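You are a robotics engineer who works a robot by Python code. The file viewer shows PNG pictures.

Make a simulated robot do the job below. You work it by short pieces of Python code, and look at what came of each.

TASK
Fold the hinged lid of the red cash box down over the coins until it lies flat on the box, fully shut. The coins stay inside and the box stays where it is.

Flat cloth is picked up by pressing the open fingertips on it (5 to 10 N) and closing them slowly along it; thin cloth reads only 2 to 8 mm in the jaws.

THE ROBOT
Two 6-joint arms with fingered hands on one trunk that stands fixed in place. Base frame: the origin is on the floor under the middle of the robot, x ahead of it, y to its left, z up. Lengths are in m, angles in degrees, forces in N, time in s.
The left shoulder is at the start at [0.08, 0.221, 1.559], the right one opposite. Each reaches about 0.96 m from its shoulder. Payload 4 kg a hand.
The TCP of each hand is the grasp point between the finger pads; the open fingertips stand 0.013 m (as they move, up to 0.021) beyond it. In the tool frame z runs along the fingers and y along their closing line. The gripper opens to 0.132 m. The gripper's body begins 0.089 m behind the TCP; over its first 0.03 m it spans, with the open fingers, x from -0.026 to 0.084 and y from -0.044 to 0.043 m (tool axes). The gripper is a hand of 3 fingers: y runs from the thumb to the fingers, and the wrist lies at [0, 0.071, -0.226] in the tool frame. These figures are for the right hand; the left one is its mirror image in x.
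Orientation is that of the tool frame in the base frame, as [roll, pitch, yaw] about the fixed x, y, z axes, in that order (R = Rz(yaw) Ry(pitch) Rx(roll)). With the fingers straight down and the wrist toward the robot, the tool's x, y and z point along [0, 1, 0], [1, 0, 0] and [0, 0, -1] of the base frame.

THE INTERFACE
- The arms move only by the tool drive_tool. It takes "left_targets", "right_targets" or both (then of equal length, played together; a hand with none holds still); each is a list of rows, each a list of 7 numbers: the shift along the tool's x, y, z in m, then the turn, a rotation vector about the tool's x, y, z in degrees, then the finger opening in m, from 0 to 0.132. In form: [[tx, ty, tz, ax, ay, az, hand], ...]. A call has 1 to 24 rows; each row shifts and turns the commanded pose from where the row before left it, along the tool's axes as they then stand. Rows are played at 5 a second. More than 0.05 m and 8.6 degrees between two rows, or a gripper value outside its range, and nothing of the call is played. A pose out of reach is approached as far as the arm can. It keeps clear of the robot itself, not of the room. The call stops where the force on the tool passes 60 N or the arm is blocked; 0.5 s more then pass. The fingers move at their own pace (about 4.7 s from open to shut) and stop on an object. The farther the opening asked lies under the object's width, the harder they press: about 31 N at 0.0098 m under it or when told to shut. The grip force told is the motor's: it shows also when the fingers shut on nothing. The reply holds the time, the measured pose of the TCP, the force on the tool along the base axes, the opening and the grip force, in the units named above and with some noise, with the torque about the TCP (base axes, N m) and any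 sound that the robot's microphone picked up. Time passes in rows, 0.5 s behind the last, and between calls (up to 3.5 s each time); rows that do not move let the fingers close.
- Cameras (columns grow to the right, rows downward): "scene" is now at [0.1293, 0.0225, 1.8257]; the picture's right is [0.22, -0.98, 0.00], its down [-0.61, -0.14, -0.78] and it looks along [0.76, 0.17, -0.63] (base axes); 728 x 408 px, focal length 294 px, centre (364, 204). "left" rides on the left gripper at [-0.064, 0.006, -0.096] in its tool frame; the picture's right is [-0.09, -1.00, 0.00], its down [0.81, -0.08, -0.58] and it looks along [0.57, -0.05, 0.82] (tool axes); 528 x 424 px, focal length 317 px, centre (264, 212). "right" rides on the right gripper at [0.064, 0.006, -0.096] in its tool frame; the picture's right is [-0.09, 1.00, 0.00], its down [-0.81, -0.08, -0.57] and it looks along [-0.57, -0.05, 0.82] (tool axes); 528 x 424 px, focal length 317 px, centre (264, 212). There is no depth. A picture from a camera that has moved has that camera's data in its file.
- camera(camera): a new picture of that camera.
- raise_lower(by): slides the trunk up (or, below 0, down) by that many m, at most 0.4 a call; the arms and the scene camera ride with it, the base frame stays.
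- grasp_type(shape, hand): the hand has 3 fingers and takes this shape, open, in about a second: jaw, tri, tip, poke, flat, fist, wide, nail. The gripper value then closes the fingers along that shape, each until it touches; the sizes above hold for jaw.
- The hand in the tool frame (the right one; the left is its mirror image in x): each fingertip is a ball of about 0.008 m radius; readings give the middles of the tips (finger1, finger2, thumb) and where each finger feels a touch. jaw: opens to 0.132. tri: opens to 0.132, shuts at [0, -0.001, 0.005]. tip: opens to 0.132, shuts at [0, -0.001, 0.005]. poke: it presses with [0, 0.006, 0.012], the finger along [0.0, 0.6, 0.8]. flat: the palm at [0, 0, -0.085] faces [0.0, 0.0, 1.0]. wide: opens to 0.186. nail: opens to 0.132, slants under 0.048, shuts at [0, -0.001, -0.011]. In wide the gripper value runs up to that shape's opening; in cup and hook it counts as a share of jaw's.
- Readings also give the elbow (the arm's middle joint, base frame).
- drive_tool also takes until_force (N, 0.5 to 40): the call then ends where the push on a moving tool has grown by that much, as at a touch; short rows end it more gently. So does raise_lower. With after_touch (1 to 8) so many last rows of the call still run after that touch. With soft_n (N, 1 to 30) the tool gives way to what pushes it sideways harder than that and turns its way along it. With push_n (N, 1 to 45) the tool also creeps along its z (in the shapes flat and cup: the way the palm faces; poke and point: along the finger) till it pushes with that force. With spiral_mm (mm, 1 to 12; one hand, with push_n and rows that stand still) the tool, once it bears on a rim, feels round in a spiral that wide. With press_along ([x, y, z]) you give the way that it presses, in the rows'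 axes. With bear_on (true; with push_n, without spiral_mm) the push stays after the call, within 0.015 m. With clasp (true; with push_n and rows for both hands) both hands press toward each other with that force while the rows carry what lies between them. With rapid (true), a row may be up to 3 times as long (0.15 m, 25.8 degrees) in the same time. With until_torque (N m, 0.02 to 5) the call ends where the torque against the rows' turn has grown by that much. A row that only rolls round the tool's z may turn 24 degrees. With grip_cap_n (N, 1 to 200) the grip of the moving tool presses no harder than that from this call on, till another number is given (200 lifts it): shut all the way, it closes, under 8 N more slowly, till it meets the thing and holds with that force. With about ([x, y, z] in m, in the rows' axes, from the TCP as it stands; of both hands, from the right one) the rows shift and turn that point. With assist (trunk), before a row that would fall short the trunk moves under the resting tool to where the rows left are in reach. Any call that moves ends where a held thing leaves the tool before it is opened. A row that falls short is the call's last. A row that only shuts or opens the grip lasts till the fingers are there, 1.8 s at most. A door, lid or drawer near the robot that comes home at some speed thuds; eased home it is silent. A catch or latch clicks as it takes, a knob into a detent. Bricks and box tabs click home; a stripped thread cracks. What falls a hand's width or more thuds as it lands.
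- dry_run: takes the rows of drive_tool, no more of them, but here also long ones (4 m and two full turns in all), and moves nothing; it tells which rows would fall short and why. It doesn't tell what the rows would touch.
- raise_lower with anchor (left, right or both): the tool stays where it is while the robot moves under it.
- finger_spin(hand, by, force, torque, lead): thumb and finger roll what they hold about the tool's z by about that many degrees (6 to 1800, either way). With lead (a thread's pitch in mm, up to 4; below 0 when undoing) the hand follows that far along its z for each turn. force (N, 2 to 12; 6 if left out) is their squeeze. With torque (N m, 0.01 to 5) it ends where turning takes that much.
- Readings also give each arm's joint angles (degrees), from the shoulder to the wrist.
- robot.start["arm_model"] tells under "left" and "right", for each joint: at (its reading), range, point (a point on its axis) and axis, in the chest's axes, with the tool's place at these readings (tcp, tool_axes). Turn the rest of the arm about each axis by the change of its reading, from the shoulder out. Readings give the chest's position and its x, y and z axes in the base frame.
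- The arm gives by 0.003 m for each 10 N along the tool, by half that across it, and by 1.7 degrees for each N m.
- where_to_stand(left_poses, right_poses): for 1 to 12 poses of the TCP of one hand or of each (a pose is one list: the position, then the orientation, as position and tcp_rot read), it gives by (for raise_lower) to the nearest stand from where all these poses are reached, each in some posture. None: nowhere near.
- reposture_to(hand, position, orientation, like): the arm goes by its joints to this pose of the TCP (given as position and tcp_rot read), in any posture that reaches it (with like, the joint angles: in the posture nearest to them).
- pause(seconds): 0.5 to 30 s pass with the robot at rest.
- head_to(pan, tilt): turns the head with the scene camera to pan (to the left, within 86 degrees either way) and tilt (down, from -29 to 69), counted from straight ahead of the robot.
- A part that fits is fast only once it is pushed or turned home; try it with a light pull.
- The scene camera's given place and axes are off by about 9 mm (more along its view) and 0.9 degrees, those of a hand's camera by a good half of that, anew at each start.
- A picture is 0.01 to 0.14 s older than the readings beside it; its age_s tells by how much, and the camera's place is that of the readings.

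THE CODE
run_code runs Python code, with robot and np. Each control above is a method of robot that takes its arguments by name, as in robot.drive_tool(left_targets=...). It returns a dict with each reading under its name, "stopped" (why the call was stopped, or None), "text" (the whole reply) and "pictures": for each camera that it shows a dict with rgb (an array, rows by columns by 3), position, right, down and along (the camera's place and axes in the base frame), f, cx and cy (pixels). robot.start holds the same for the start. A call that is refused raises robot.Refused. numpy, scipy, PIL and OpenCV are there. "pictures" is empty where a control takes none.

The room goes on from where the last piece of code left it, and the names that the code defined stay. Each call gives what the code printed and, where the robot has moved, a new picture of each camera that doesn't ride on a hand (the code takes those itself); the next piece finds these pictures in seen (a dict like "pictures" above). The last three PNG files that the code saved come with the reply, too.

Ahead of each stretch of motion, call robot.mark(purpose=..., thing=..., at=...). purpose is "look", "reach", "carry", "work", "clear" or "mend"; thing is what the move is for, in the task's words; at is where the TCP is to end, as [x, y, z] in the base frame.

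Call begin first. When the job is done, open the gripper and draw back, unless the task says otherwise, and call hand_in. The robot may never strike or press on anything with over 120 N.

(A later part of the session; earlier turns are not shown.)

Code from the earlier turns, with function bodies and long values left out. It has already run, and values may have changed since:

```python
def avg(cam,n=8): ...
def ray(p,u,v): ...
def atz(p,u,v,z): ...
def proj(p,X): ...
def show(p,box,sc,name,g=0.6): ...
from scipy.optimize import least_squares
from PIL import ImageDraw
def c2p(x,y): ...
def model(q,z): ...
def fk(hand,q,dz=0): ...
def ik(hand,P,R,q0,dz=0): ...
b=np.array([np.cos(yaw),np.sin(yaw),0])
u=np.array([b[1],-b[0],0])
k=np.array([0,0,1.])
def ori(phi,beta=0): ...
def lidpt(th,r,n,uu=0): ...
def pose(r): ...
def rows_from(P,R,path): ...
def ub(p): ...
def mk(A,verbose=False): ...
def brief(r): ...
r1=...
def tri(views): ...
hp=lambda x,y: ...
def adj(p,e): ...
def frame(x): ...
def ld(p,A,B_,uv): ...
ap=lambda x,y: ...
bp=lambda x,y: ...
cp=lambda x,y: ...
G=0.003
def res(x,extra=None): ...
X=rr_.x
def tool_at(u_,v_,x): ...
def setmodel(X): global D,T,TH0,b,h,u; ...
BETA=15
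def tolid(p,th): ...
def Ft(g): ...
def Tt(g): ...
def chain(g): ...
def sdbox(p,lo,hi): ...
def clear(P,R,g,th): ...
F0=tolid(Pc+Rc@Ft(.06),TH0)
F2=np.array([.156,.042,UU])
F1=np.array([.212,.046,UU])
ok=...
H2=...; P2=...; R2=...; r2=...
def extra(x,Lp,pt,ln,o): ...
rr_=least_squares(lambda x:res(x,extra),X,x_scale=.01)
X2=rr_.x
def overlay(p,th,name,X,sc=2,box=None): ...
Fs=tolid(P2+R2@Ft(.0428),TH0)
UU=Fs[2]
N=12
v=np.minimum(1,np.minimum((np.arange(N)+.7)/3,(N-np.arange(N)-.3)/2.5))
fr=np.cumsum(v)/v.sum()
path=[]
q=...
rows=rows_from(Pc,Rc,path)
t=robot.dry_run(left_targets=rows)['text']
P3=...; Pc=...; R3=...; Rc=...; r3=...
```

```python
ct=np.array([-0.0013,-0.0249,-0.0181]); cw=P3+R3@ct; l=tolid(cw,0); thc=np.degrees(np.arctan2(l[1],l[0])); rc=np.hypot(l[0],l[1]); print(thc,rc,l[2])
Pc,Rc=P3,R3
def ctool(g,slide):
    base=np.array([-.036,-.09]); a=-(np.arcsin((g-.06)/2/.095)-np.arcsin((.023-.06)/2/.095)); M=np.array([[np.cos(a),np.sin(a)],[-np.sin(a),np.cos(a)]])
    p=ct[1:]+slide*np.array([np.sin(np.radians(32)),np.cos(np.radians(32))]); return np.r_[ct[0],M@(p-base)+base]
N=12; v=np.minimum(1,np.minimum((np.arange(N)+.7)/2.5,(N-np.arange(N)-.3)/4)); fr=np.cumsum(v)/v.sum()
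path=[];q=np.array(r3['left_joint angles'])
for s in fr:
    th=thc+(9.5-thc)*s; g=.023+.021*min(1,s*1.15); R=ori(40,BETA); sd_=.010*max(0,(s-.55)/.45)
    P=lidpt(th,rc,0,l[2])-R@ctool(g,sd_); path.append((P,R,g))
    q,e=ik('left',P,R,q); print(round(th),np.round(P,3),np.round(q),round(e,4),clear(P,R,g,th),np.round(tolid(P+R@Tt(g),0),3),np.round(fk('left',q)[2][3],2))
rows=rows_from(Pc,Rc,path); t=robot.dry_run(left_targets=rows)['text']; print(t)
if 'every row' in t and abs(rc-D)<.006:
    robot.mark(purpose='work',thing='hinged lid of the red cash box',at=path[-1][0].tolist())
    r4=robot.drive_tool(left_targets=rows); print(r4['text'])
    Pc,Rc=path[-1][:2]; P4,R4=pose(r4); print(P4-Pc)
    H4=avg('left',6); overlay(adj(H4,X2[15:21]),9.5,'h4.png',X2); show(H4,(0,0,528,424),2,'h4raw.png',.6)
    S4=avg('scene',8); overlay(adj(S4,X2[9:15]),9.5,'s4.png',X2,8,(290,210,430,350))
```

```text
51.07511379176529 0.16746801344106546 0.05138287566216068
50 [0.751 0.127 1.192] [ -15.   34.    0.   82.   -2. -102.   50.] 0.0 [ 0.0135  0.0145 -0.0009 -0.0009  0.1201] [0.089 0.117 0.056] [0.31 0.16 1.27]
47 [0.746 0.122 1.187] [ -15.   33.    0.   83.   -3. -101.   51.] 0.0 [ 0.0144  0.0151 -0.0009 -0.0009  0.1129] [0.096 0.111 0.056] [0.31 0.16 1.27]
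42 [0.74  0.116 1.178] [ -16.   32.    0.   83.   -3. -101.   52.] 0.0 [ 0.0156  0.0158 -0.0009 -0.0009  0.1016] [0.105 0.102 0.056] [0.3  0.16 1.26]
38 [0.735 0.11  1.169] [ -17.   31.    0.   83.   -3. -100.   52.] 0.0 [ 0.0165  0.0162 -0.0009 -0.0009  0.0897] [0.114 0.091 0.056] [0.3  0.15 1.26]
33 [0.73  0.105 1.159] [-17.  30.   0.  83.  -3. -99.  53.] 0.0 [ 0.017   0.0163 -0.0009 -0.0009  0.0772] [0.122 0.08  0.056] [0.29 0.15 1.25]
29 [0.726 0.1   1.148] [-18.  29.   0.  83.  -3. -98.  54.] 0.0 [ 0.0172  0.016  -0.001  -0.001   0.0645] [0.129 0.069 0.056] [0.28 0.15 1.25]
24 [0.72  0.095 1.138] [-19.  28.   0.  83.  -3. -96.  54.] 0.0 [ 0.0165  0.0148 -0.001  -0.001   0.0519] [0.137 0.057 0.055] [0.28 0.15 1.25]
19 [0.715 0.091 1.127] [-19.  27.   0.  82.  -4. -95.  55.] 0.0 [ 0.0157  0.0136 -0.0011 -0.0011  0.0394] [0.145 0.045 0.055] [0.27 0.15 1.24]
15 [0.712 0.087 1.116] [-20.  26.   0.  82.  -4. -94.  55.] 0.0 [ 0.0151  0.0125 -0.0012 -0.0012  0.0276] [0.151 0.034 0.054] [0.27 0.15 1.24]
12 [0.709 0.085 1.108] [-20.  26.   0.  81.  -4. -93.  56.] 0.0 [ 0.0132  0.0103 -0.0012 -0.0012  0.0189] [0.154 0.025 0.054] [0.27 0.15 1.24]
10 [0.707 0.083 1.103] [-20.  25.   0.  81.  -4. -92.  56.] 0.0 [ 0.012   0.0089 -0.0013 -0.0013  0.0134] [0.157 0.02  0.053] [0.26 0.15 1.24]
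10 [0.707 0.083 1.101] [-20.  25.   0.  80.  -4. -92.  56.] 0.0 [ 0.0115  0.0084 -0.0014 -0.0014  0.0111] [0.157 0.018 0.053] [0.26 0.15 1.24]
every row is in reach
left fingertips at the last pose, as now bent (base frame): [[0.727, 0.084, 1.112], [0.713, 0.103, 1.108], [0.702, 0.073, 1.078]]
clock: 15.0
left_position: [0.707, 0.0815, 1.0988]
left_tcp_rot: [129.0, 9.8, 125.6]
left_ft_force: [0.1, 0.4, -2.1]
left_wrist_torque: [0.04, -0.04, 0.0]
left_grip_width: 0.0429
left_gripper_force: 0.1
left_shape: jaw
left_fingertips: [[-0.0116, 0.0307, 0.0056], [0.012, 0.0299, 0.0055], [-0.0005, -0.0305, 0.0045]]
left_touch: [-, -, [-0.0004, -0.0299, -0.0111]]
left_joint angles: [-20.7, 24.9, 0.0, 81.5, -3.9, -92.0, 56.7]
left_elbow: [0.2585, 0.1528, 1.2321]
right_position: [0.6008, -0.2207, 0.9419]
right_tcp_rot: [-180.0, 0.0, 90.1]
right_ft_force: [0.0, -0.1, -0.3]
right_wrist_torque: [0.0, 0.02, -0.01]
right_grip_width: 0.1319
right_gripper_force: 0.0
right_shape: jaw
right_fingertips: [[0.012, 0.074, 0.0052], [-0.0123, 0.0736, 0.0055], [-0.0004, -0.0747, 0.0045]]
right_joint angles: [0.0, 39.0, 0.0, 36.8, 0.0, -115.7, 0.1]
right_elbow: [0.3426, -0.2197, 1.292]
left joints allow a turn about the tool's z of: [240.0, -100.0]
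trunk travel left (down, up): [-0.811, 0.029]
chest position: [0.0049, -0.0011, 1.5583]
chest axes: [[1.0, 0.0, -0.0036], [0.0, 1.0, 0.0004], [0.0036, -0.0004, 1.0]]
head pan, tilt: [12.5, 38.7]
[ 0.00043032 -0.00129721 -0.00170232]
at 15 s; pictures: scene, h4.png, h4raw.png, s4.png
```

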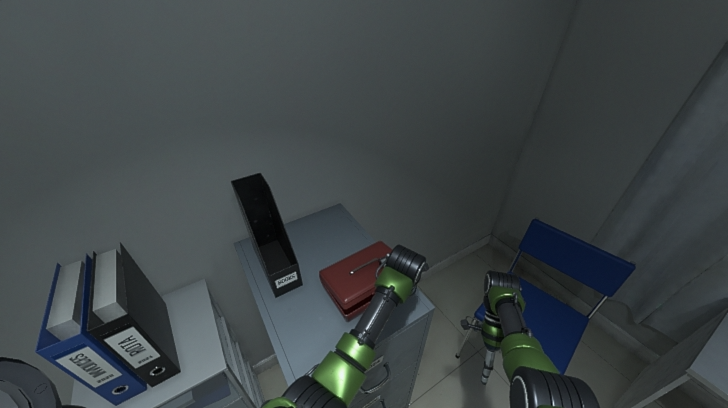

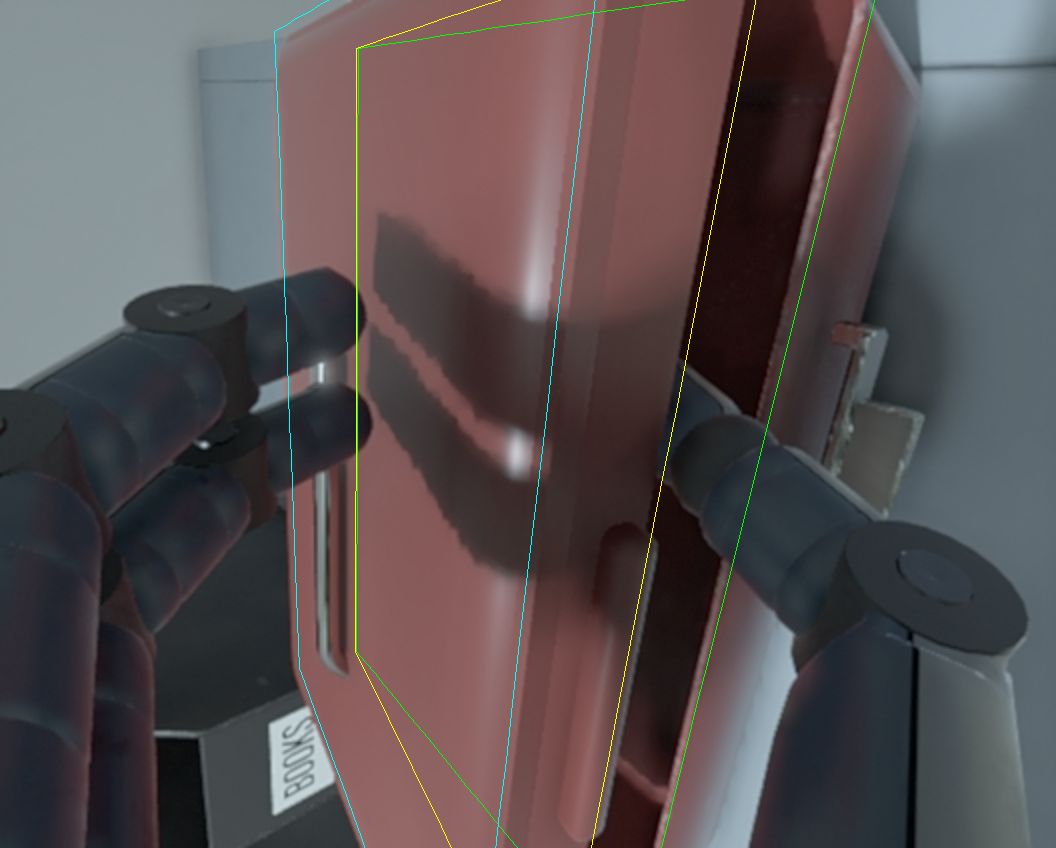

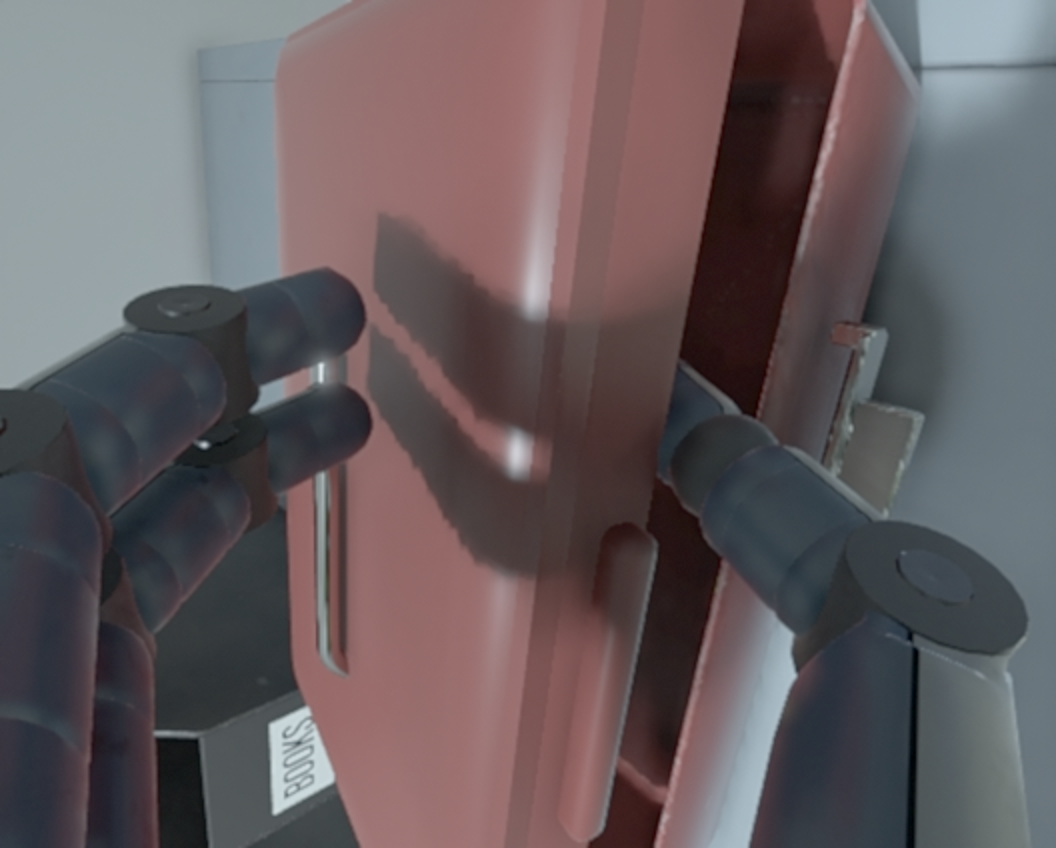

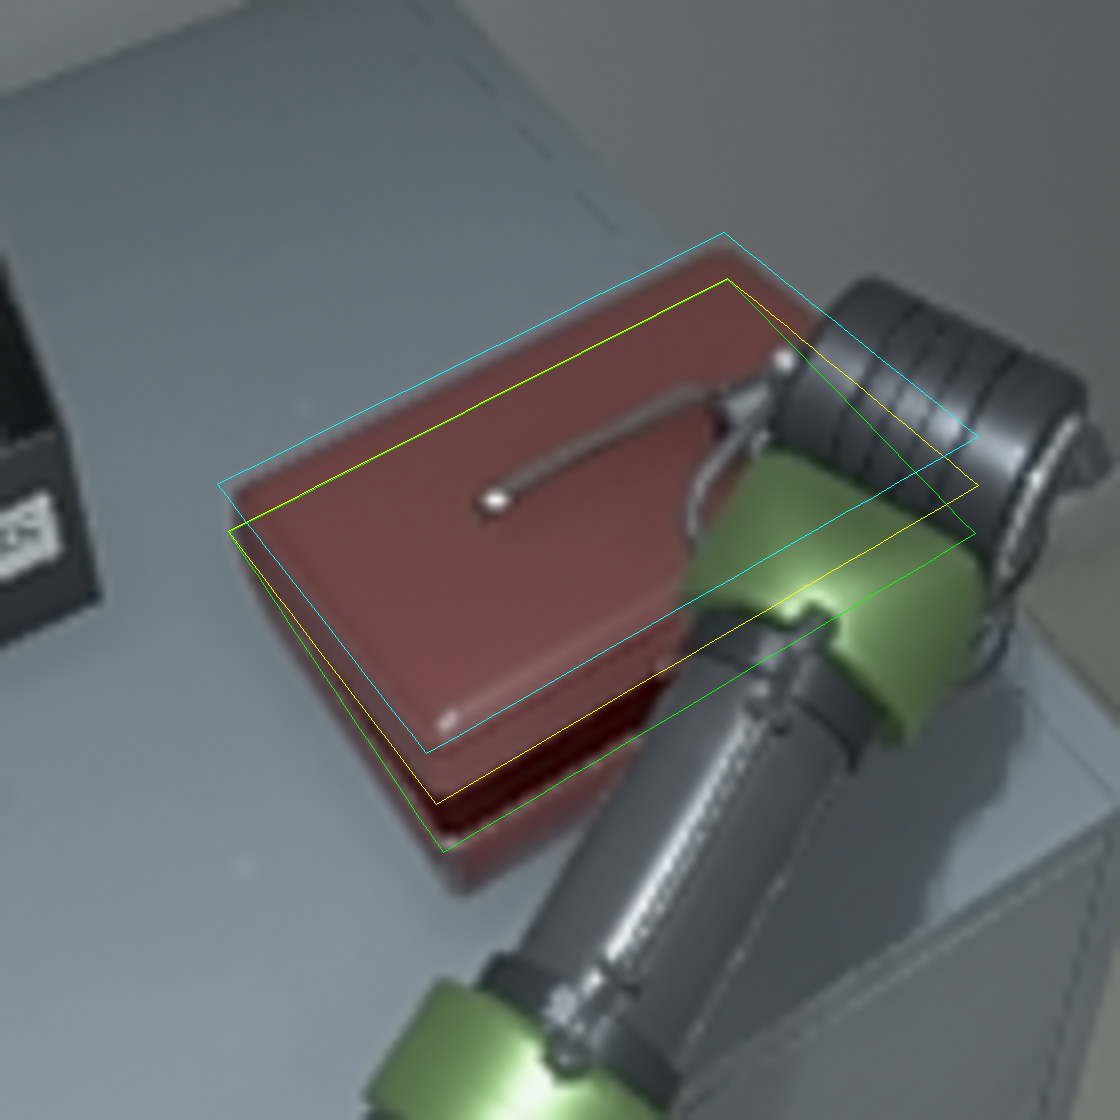

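```python
C=adj(H4,X2[15:21])
ct=np.array([-0.0004,-0.0299,-0.0111]); lc=tolid(P4+R4@ct,0); print('contact',lc,np.hypot(*lc[:2]))
tips=[tolid(P4+R4@np.array(t_),0) for t_ in r4['left_fingertips']]; print(np.round(tips,4))
def at_r(uv,r):
    o=tolid(C['position'],0); d=tolid(C['position']+ray(C,*hp(*uv)),0)-o; return np.round(o+d*(r-o[0])/d[0],4)
print('cam',tolid(C['position'],0))
for r in (.167,.169,.171):
    print(r,'lid',[at_r(uv,r-.002) for uv in[(742,10),(682,350),(650,520)]]); print('   rim',[at_r(uv,r) for uv in[(860,40),(770,390),(722,600),(664,835)]])
print('latch',at_r((835,325),.169),at_r((887,330),.178),at_r((922,412),.19))
```

```text
contact [0.16853343 0.02658254 0.05108506] 0.17061696341485508
[[0.1194 0.0645 0.066 ]
 [0.1154 0.06   0.0432]
 [0.1574 0.0165 0.0552]]
cam [0.22220215 0.11202947 0.08920315]
0.167 lid [array([0.165 , 0.0273, 0.113 ]), array([0.165 , 0.0261, 0.0662]), array([0.165 , 0.026 , 0.0349])]
   rim [array([ 0.167 , -0.0041,  0.1154]), array([ 0.167, -0.003,  0.056]), array([ 0.167 , -0.0049,  0.0061]), array([ 0.167 , -0.0054, -0.0699])]
0.169 lid [array([0.167 , 0.0303, 0.1122]), array([0.167 , 0.0291, 0.067 ]), array([0.167 , 0.029 , 0.0368])]
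   rim [array([1.690e-01, 1.000e-04, 1.145e-01]), array([0.169 , 0.0012, 0.0572]), array([ 0.169 , -0.0007,  0.0091]), array([ 0.169 , -0.0012, -0.0642])]
0.171 lid [array([0.169 , 0.0332, 0.1114]), array([0.169 , 0.0322, 0.0678]), array([0.169 , 0.032 , 0.0387])]
   rim [array([0.171 , 0.0043, 0.1135]), array([0.171 , 0.0054, 0.0584]), array([0.171 , 0.0036, 0.0121]), array([ 0.171 ,  0.0031, -0.0584])]
latch [ 0.169  -0.0196  0.0681] [ 0.178  -0.0219  0.069 ] [ 0.19   -0.0152  0.0572]
at 15 s; pictures: none, as the robot has not moved
```

```python
Pc,Rc=P4,R4; t0=tips[2]
way=[(.160,.0142),(.164,.0112),(.168,.0092),(.1712,.0082),(.1737,.0073),(.1756,.0061),(.177,.0047),(.178,.0032),(.1788,.0018),(.180,.001),(.182,.001),(.185,.002)]
path=[(P4-b*(r-t0[0])+k*(z-t0[1]),R4,.044) for r,z in way]
rows=rows_from(Pc,Rc,path)
robot.mark(purpose='work',thing='hinged lid of the red cash box',at=path[-1][0].tolist())
r5=robot.drive_tool(left_targets=rows); print(r5['text'])
Pc,Rc=path[-1][:2]; P5,R5=pose(r5); print(P5-Pc)
H5=avg('left',6); overlay(adj(H5,X2[15:21]),0,'h5.png',X2); show(H5,(0,0,528,424),2,'h5raw.png',.6)
S5=avg('scene',8); overlay(adj(S5,X2[9:15]),0,'s5.png',X2,8,(290,210,430,350))
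```

```text
clock: 18.4
left_position: [0.6889, 0.0614, 1.0842]
left_tcp_rot: [129.1, 9.9, 125.7]
left_ft_force: [0.5, 0.5, 0.0]
left_wrist_torque: [0.01, -0.01, 0.01]
left_grip_width: 0.0431
left_gripper_force: 0.1
left_shape: jaw
left_fingertips: [[-0.0116, 0.0307, 0.0056], [0.012, 0.0299, 0.0055], [-0.0005, -0.0305, 0.0045]]
left_joint angles: [-23.4, 23.1, 0.0, 81.9, -4.4, -90.8, 59.4]
left_elbow: [0.2475, 0.1491, 1.2285]
right_position: [0.6006, -0.2208, 0.9419]
right_tcp_rot: [-180.0, 0.0, 90.1]
right_ft_force: [-0.2, -0.1, -0.2]
right_wrist_torque: [0.03, -0.01, -0.02]
right_grip_width: 0.1319
right_gripper_force: 0.0
right_shape: jaw
right_fingertips: [[0.012, 0.074, 0.0052], [-0.0123, 0.0736, 0.0055], [-0.0004, -0.0747, 0.0045]]
right_joint angles: [0.0, 39.1, 0.0, 36.6, 0.0, -115.7, 0.1]
right_elbow: [0.3467, -0.2201, 1.2905]
left joints allow a turn about the tool's z of: [240.0, -100.0]
trunk travel left (down, up): [-0.811, 0.029]
chest position: [0.0044, -0.0013, 1.5583]
chest axes: [[1.0, 0.0, -0.0032], [0.0, 1.0, 0.0005], [0.0032, -0.0005, 1.0]]
head pan, tilt: [12.5, 38.7]
heard: click
[ 0.00068335  0.00013091 -0.00013406]
at 18 s; pictures: scene, h5.png, h5raw.png, s5.png
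```

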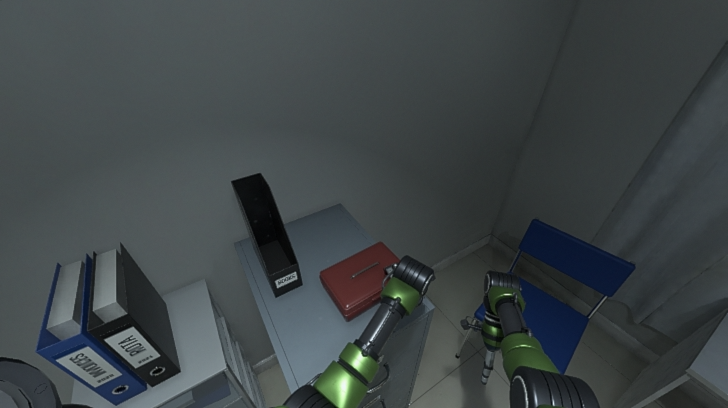

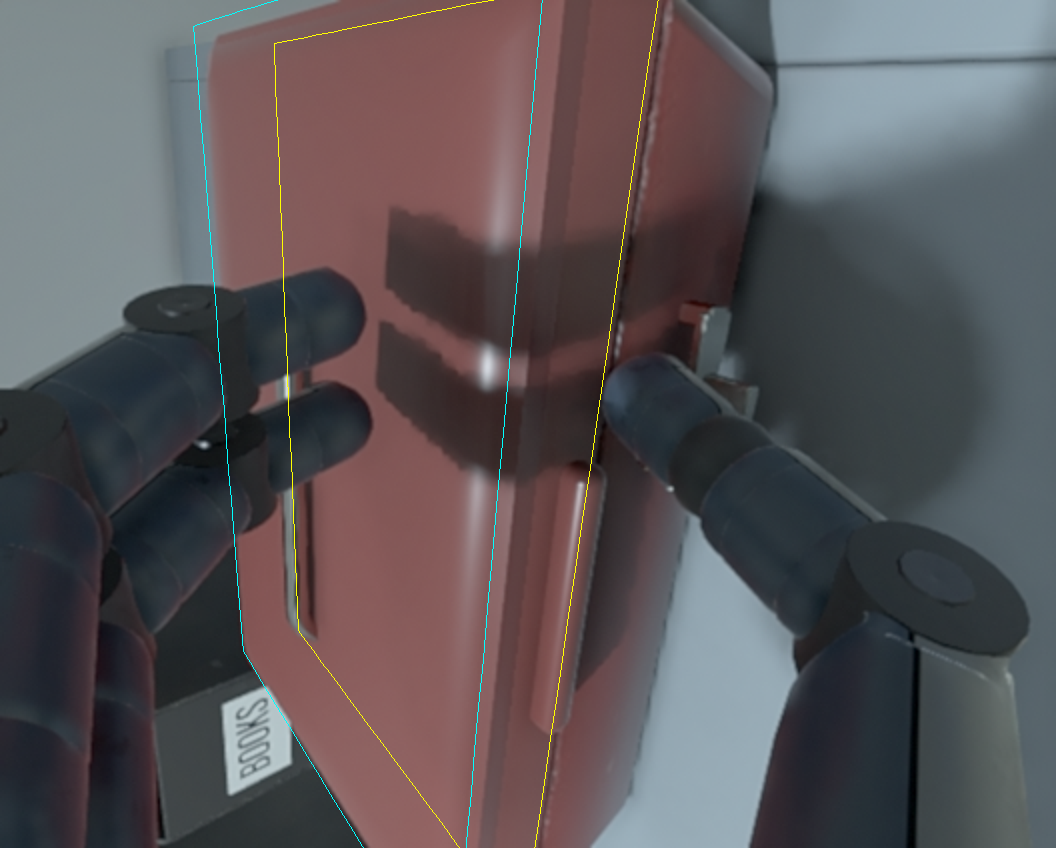

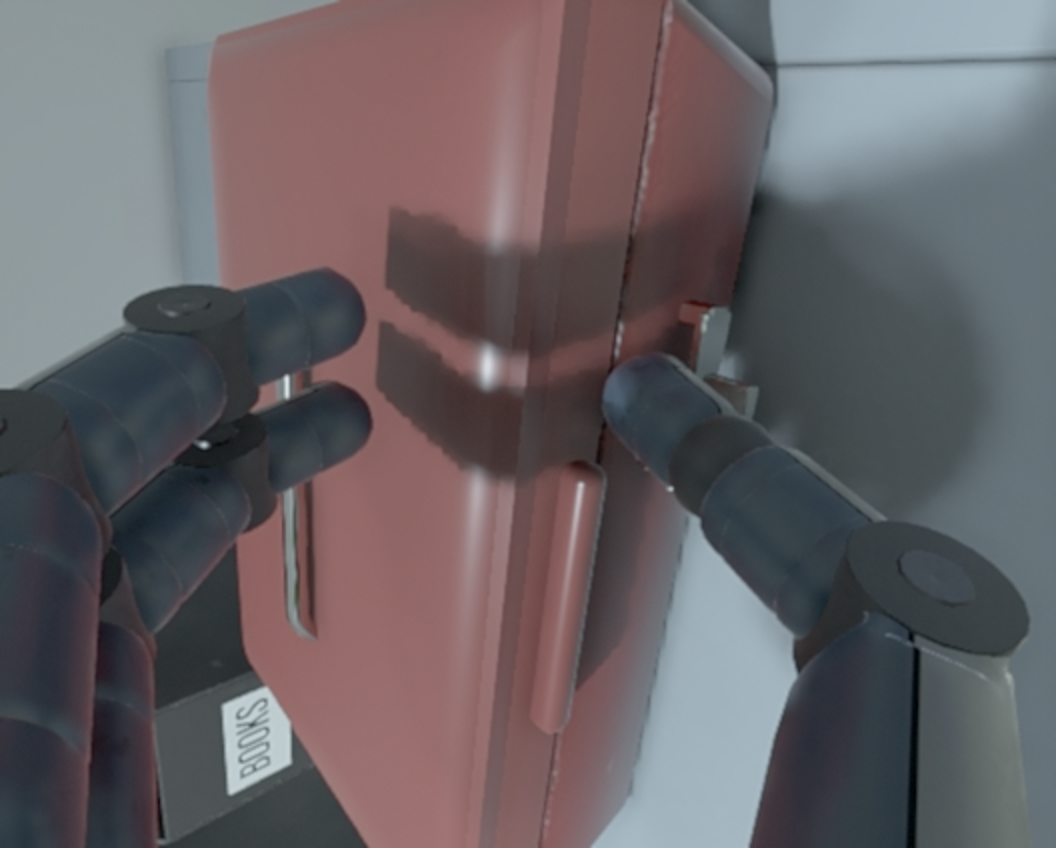

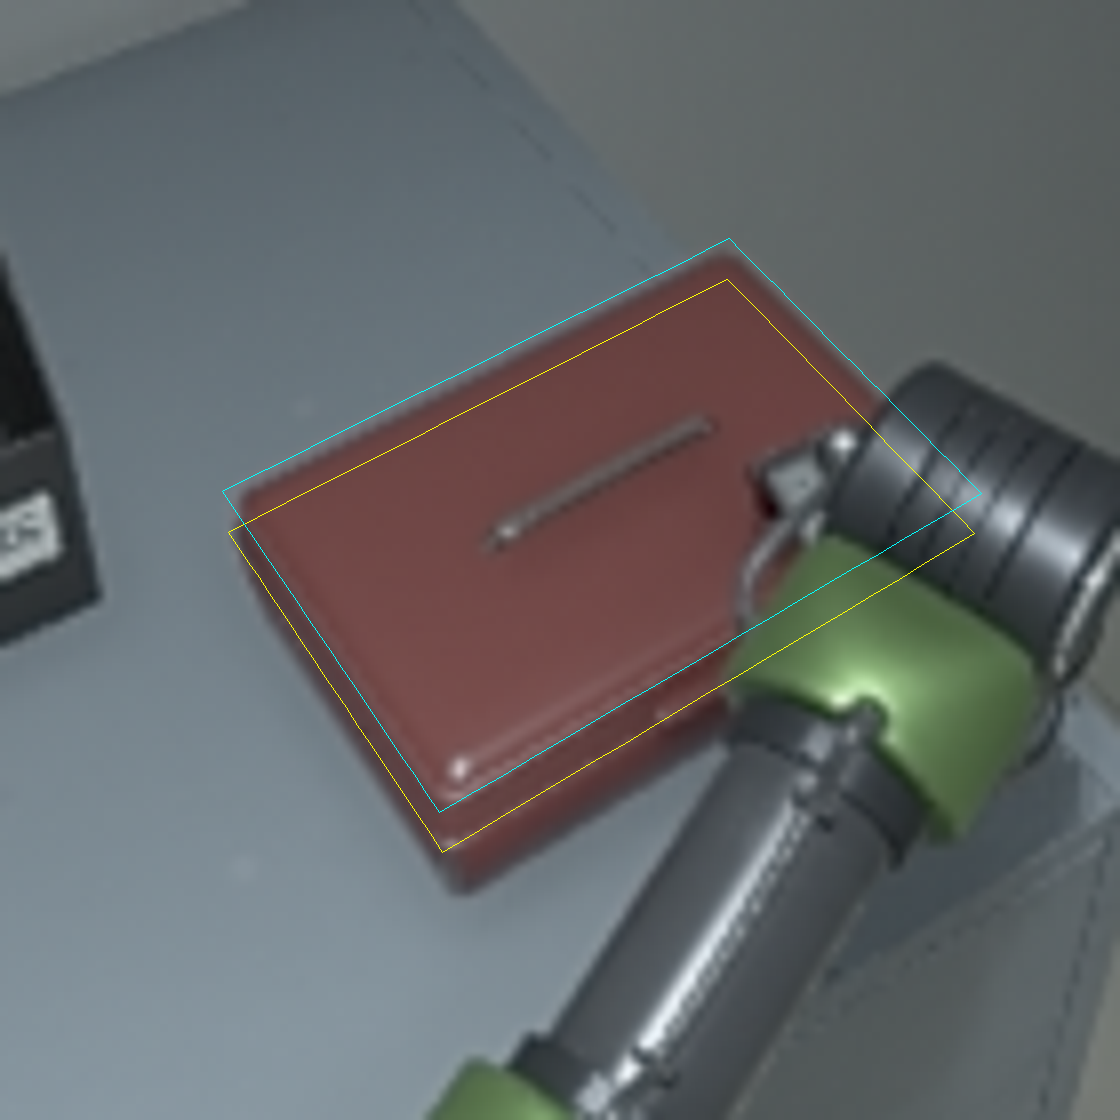

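```python
N=10; path=[]; q=np.array(r5['left_joint angles'])
for i in range(1,N+1):
    s=(1-np.cos(np.pi*i/N))/2; g=.044+.088*np.clip((i-2)/7,0,1)
    P=Pc+s*(-b*.12+k*.10-u*.03); R=ori(40-12*s,BETA+8*s); path.append((P,R,g))
    q,e=ik('left',P,R,q); print(np.round(q),np.round(tolid(P+R@Tt(g),0),3))
rows=rows_from(Pc,Rc,path); t=robot.dry_run(left_targets=rows)['text']; print(t)
if 'every row' in t:
    robot.mark(purpose='clear',thing='hinged lid of the red cash box',at=path[-1][0].tolist())
    r6=robot.drive_tool(left_targets=rows,grip_cap_n=200); print(r6['text'])
    H6=avg('left',6); show(H6,(0,0,528,424),2,'h6.png',.6)
    S6=avg('scene',8); show(S6,(290,190,430,330),8,'s6.png')
```

```text
[-24.  23.   0.  82.  -5. -91.  59.] [0.188 0.004 0.054]
[-25.  22.   0.  84.  -6. -91.  59.] [0.197 0.011 0.052]
[-26.  20.   0.  88.  -7. -93.  60.] [0.213 0.017 0.048]
[-28.  19.   0.  92.  -9. -94.  60.] [0.233 0.025 0.044]
[-31.  17.   0.  96. -11. -96.  61.] [0.253 0.035 0.04 ]
[-33.  16.   0. 100. -13. -97.  61.] [0.274 0.044 0.035]
[-35.  14.   0. 103. -15. -98.  61.] [0.292 0.052 0.031]
[-37.  14.   0. 106. -16. -99.  62.] [0.307 0.057 0.028]
[ -39.   13.    0.  107.  -17. -100.   62.] [0.318 0.058 0.026]
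[ -39.   13.    0.  107.  -18. -100.   62.] [0.321 0.06  0.025]
every row is in reach
left fingertips at the last pose, as now bent (base frame): [[0.606, -0.004, 1.21], [0.594, 0.017, 1.206], [0.579, -0.015, 1.155]]
clock: 20.9
left_position: [0.5854, -0.0071, 1.1851]
left_tcp_rot: [116.3, 10.7, 116.7]
left_ft_force: [0.2, -0.3, 0.0]
left_wrist_torque: [0.0, -0.01, 0.0]
left_grip_width: 0.1314
left_gripper_force: 0.1
left_shape: jaw
left_fingertips: [[-0.0118, 0.0742, 0.0055], [0.0119, 0.0739, 0.0056], [0.0006, -0.0749, 0.0041]]
left_joint angles: [-39.4, 13.1, 0.0, 108.0, -17.9, -100.9, 61.9]
left_elbow: [0.1737, 0.1431, 1.2043]
right_position: [0.6007, -0.2209, 0.942]
right_tcp_rot: [-180.0, 0.0, 90.1]
right_ft_force: [0.2, 0.1, 0.5]
right_wrist_torque: [0.01, 0.01, 0.06]
right_grip_width: 0.1319
right_gripper_force: 0.1
right_shape: jaw
right_fingertips: [[0.012, 0.074, 0.0052], [-0.0123, 0.0736, 0.0055], [-0.0004, -0.0747, 0.0045]]
right_joint angles: [0.0, 39.2, 0.0, 36.3, 0.0, -115.5, 0.1]
right_elbow: [0.344, -0.2219, 1.2944]
left joints allow a turn about the tool's z of: [30.0, -100.0]
trunk travel left (down, up): [-0.811, 0.029]
chest position: [0.0042, -0.0015, 1.5589]
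chest axes: [[1.0, 0.0, -0.0029], [0.0, 1.0, 0.0006], [0.0029, -0.0006, 1.0]]
head pan, tilt: [12.5, 38.7]
at 21 s; pictures: scene, h6.png, s6.png
```

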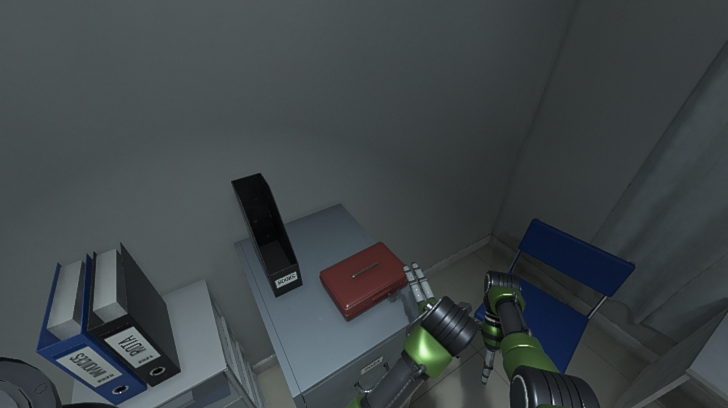

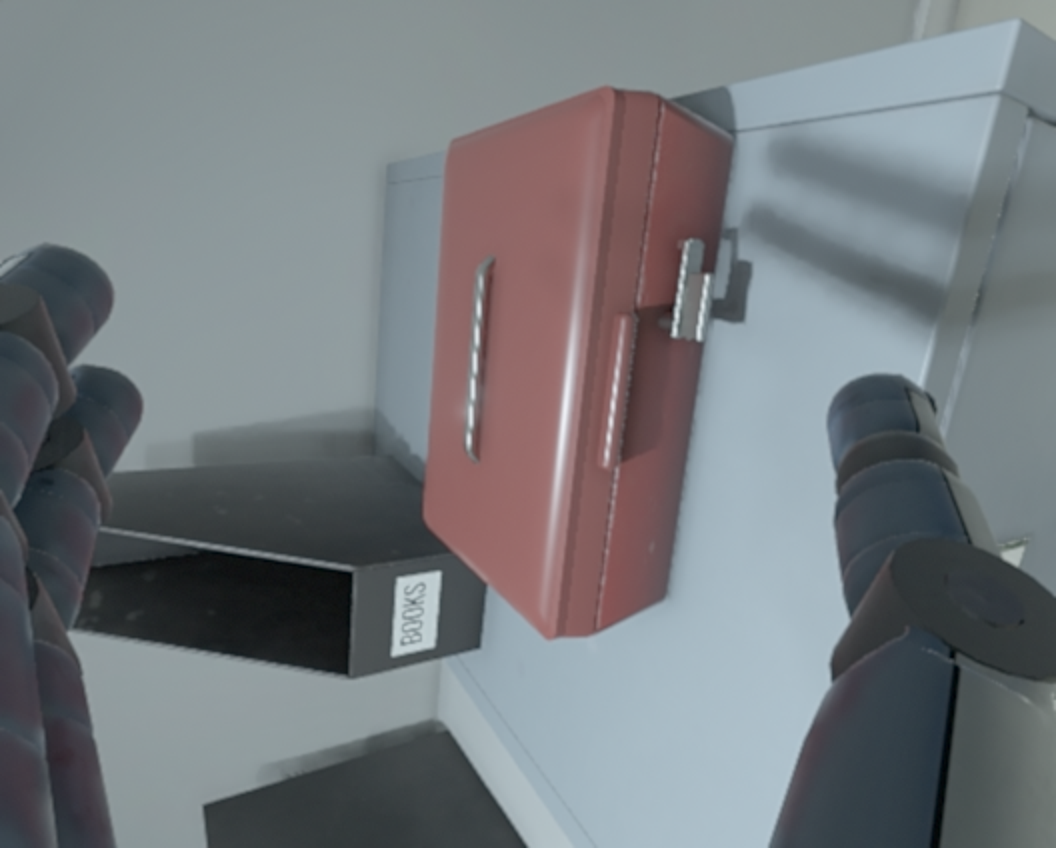

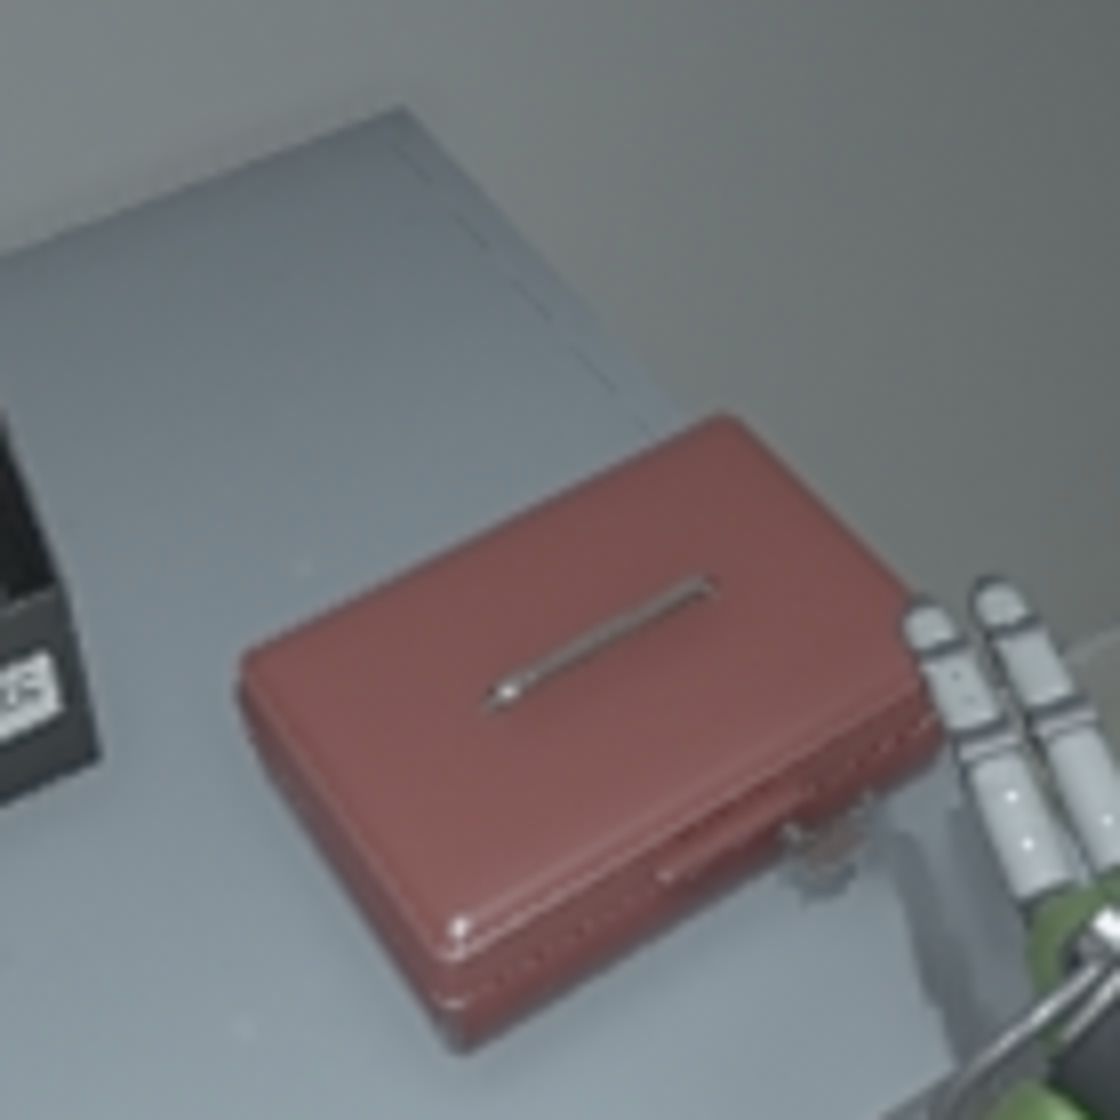

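Request:
hand_in()

```text
Handed in.
```

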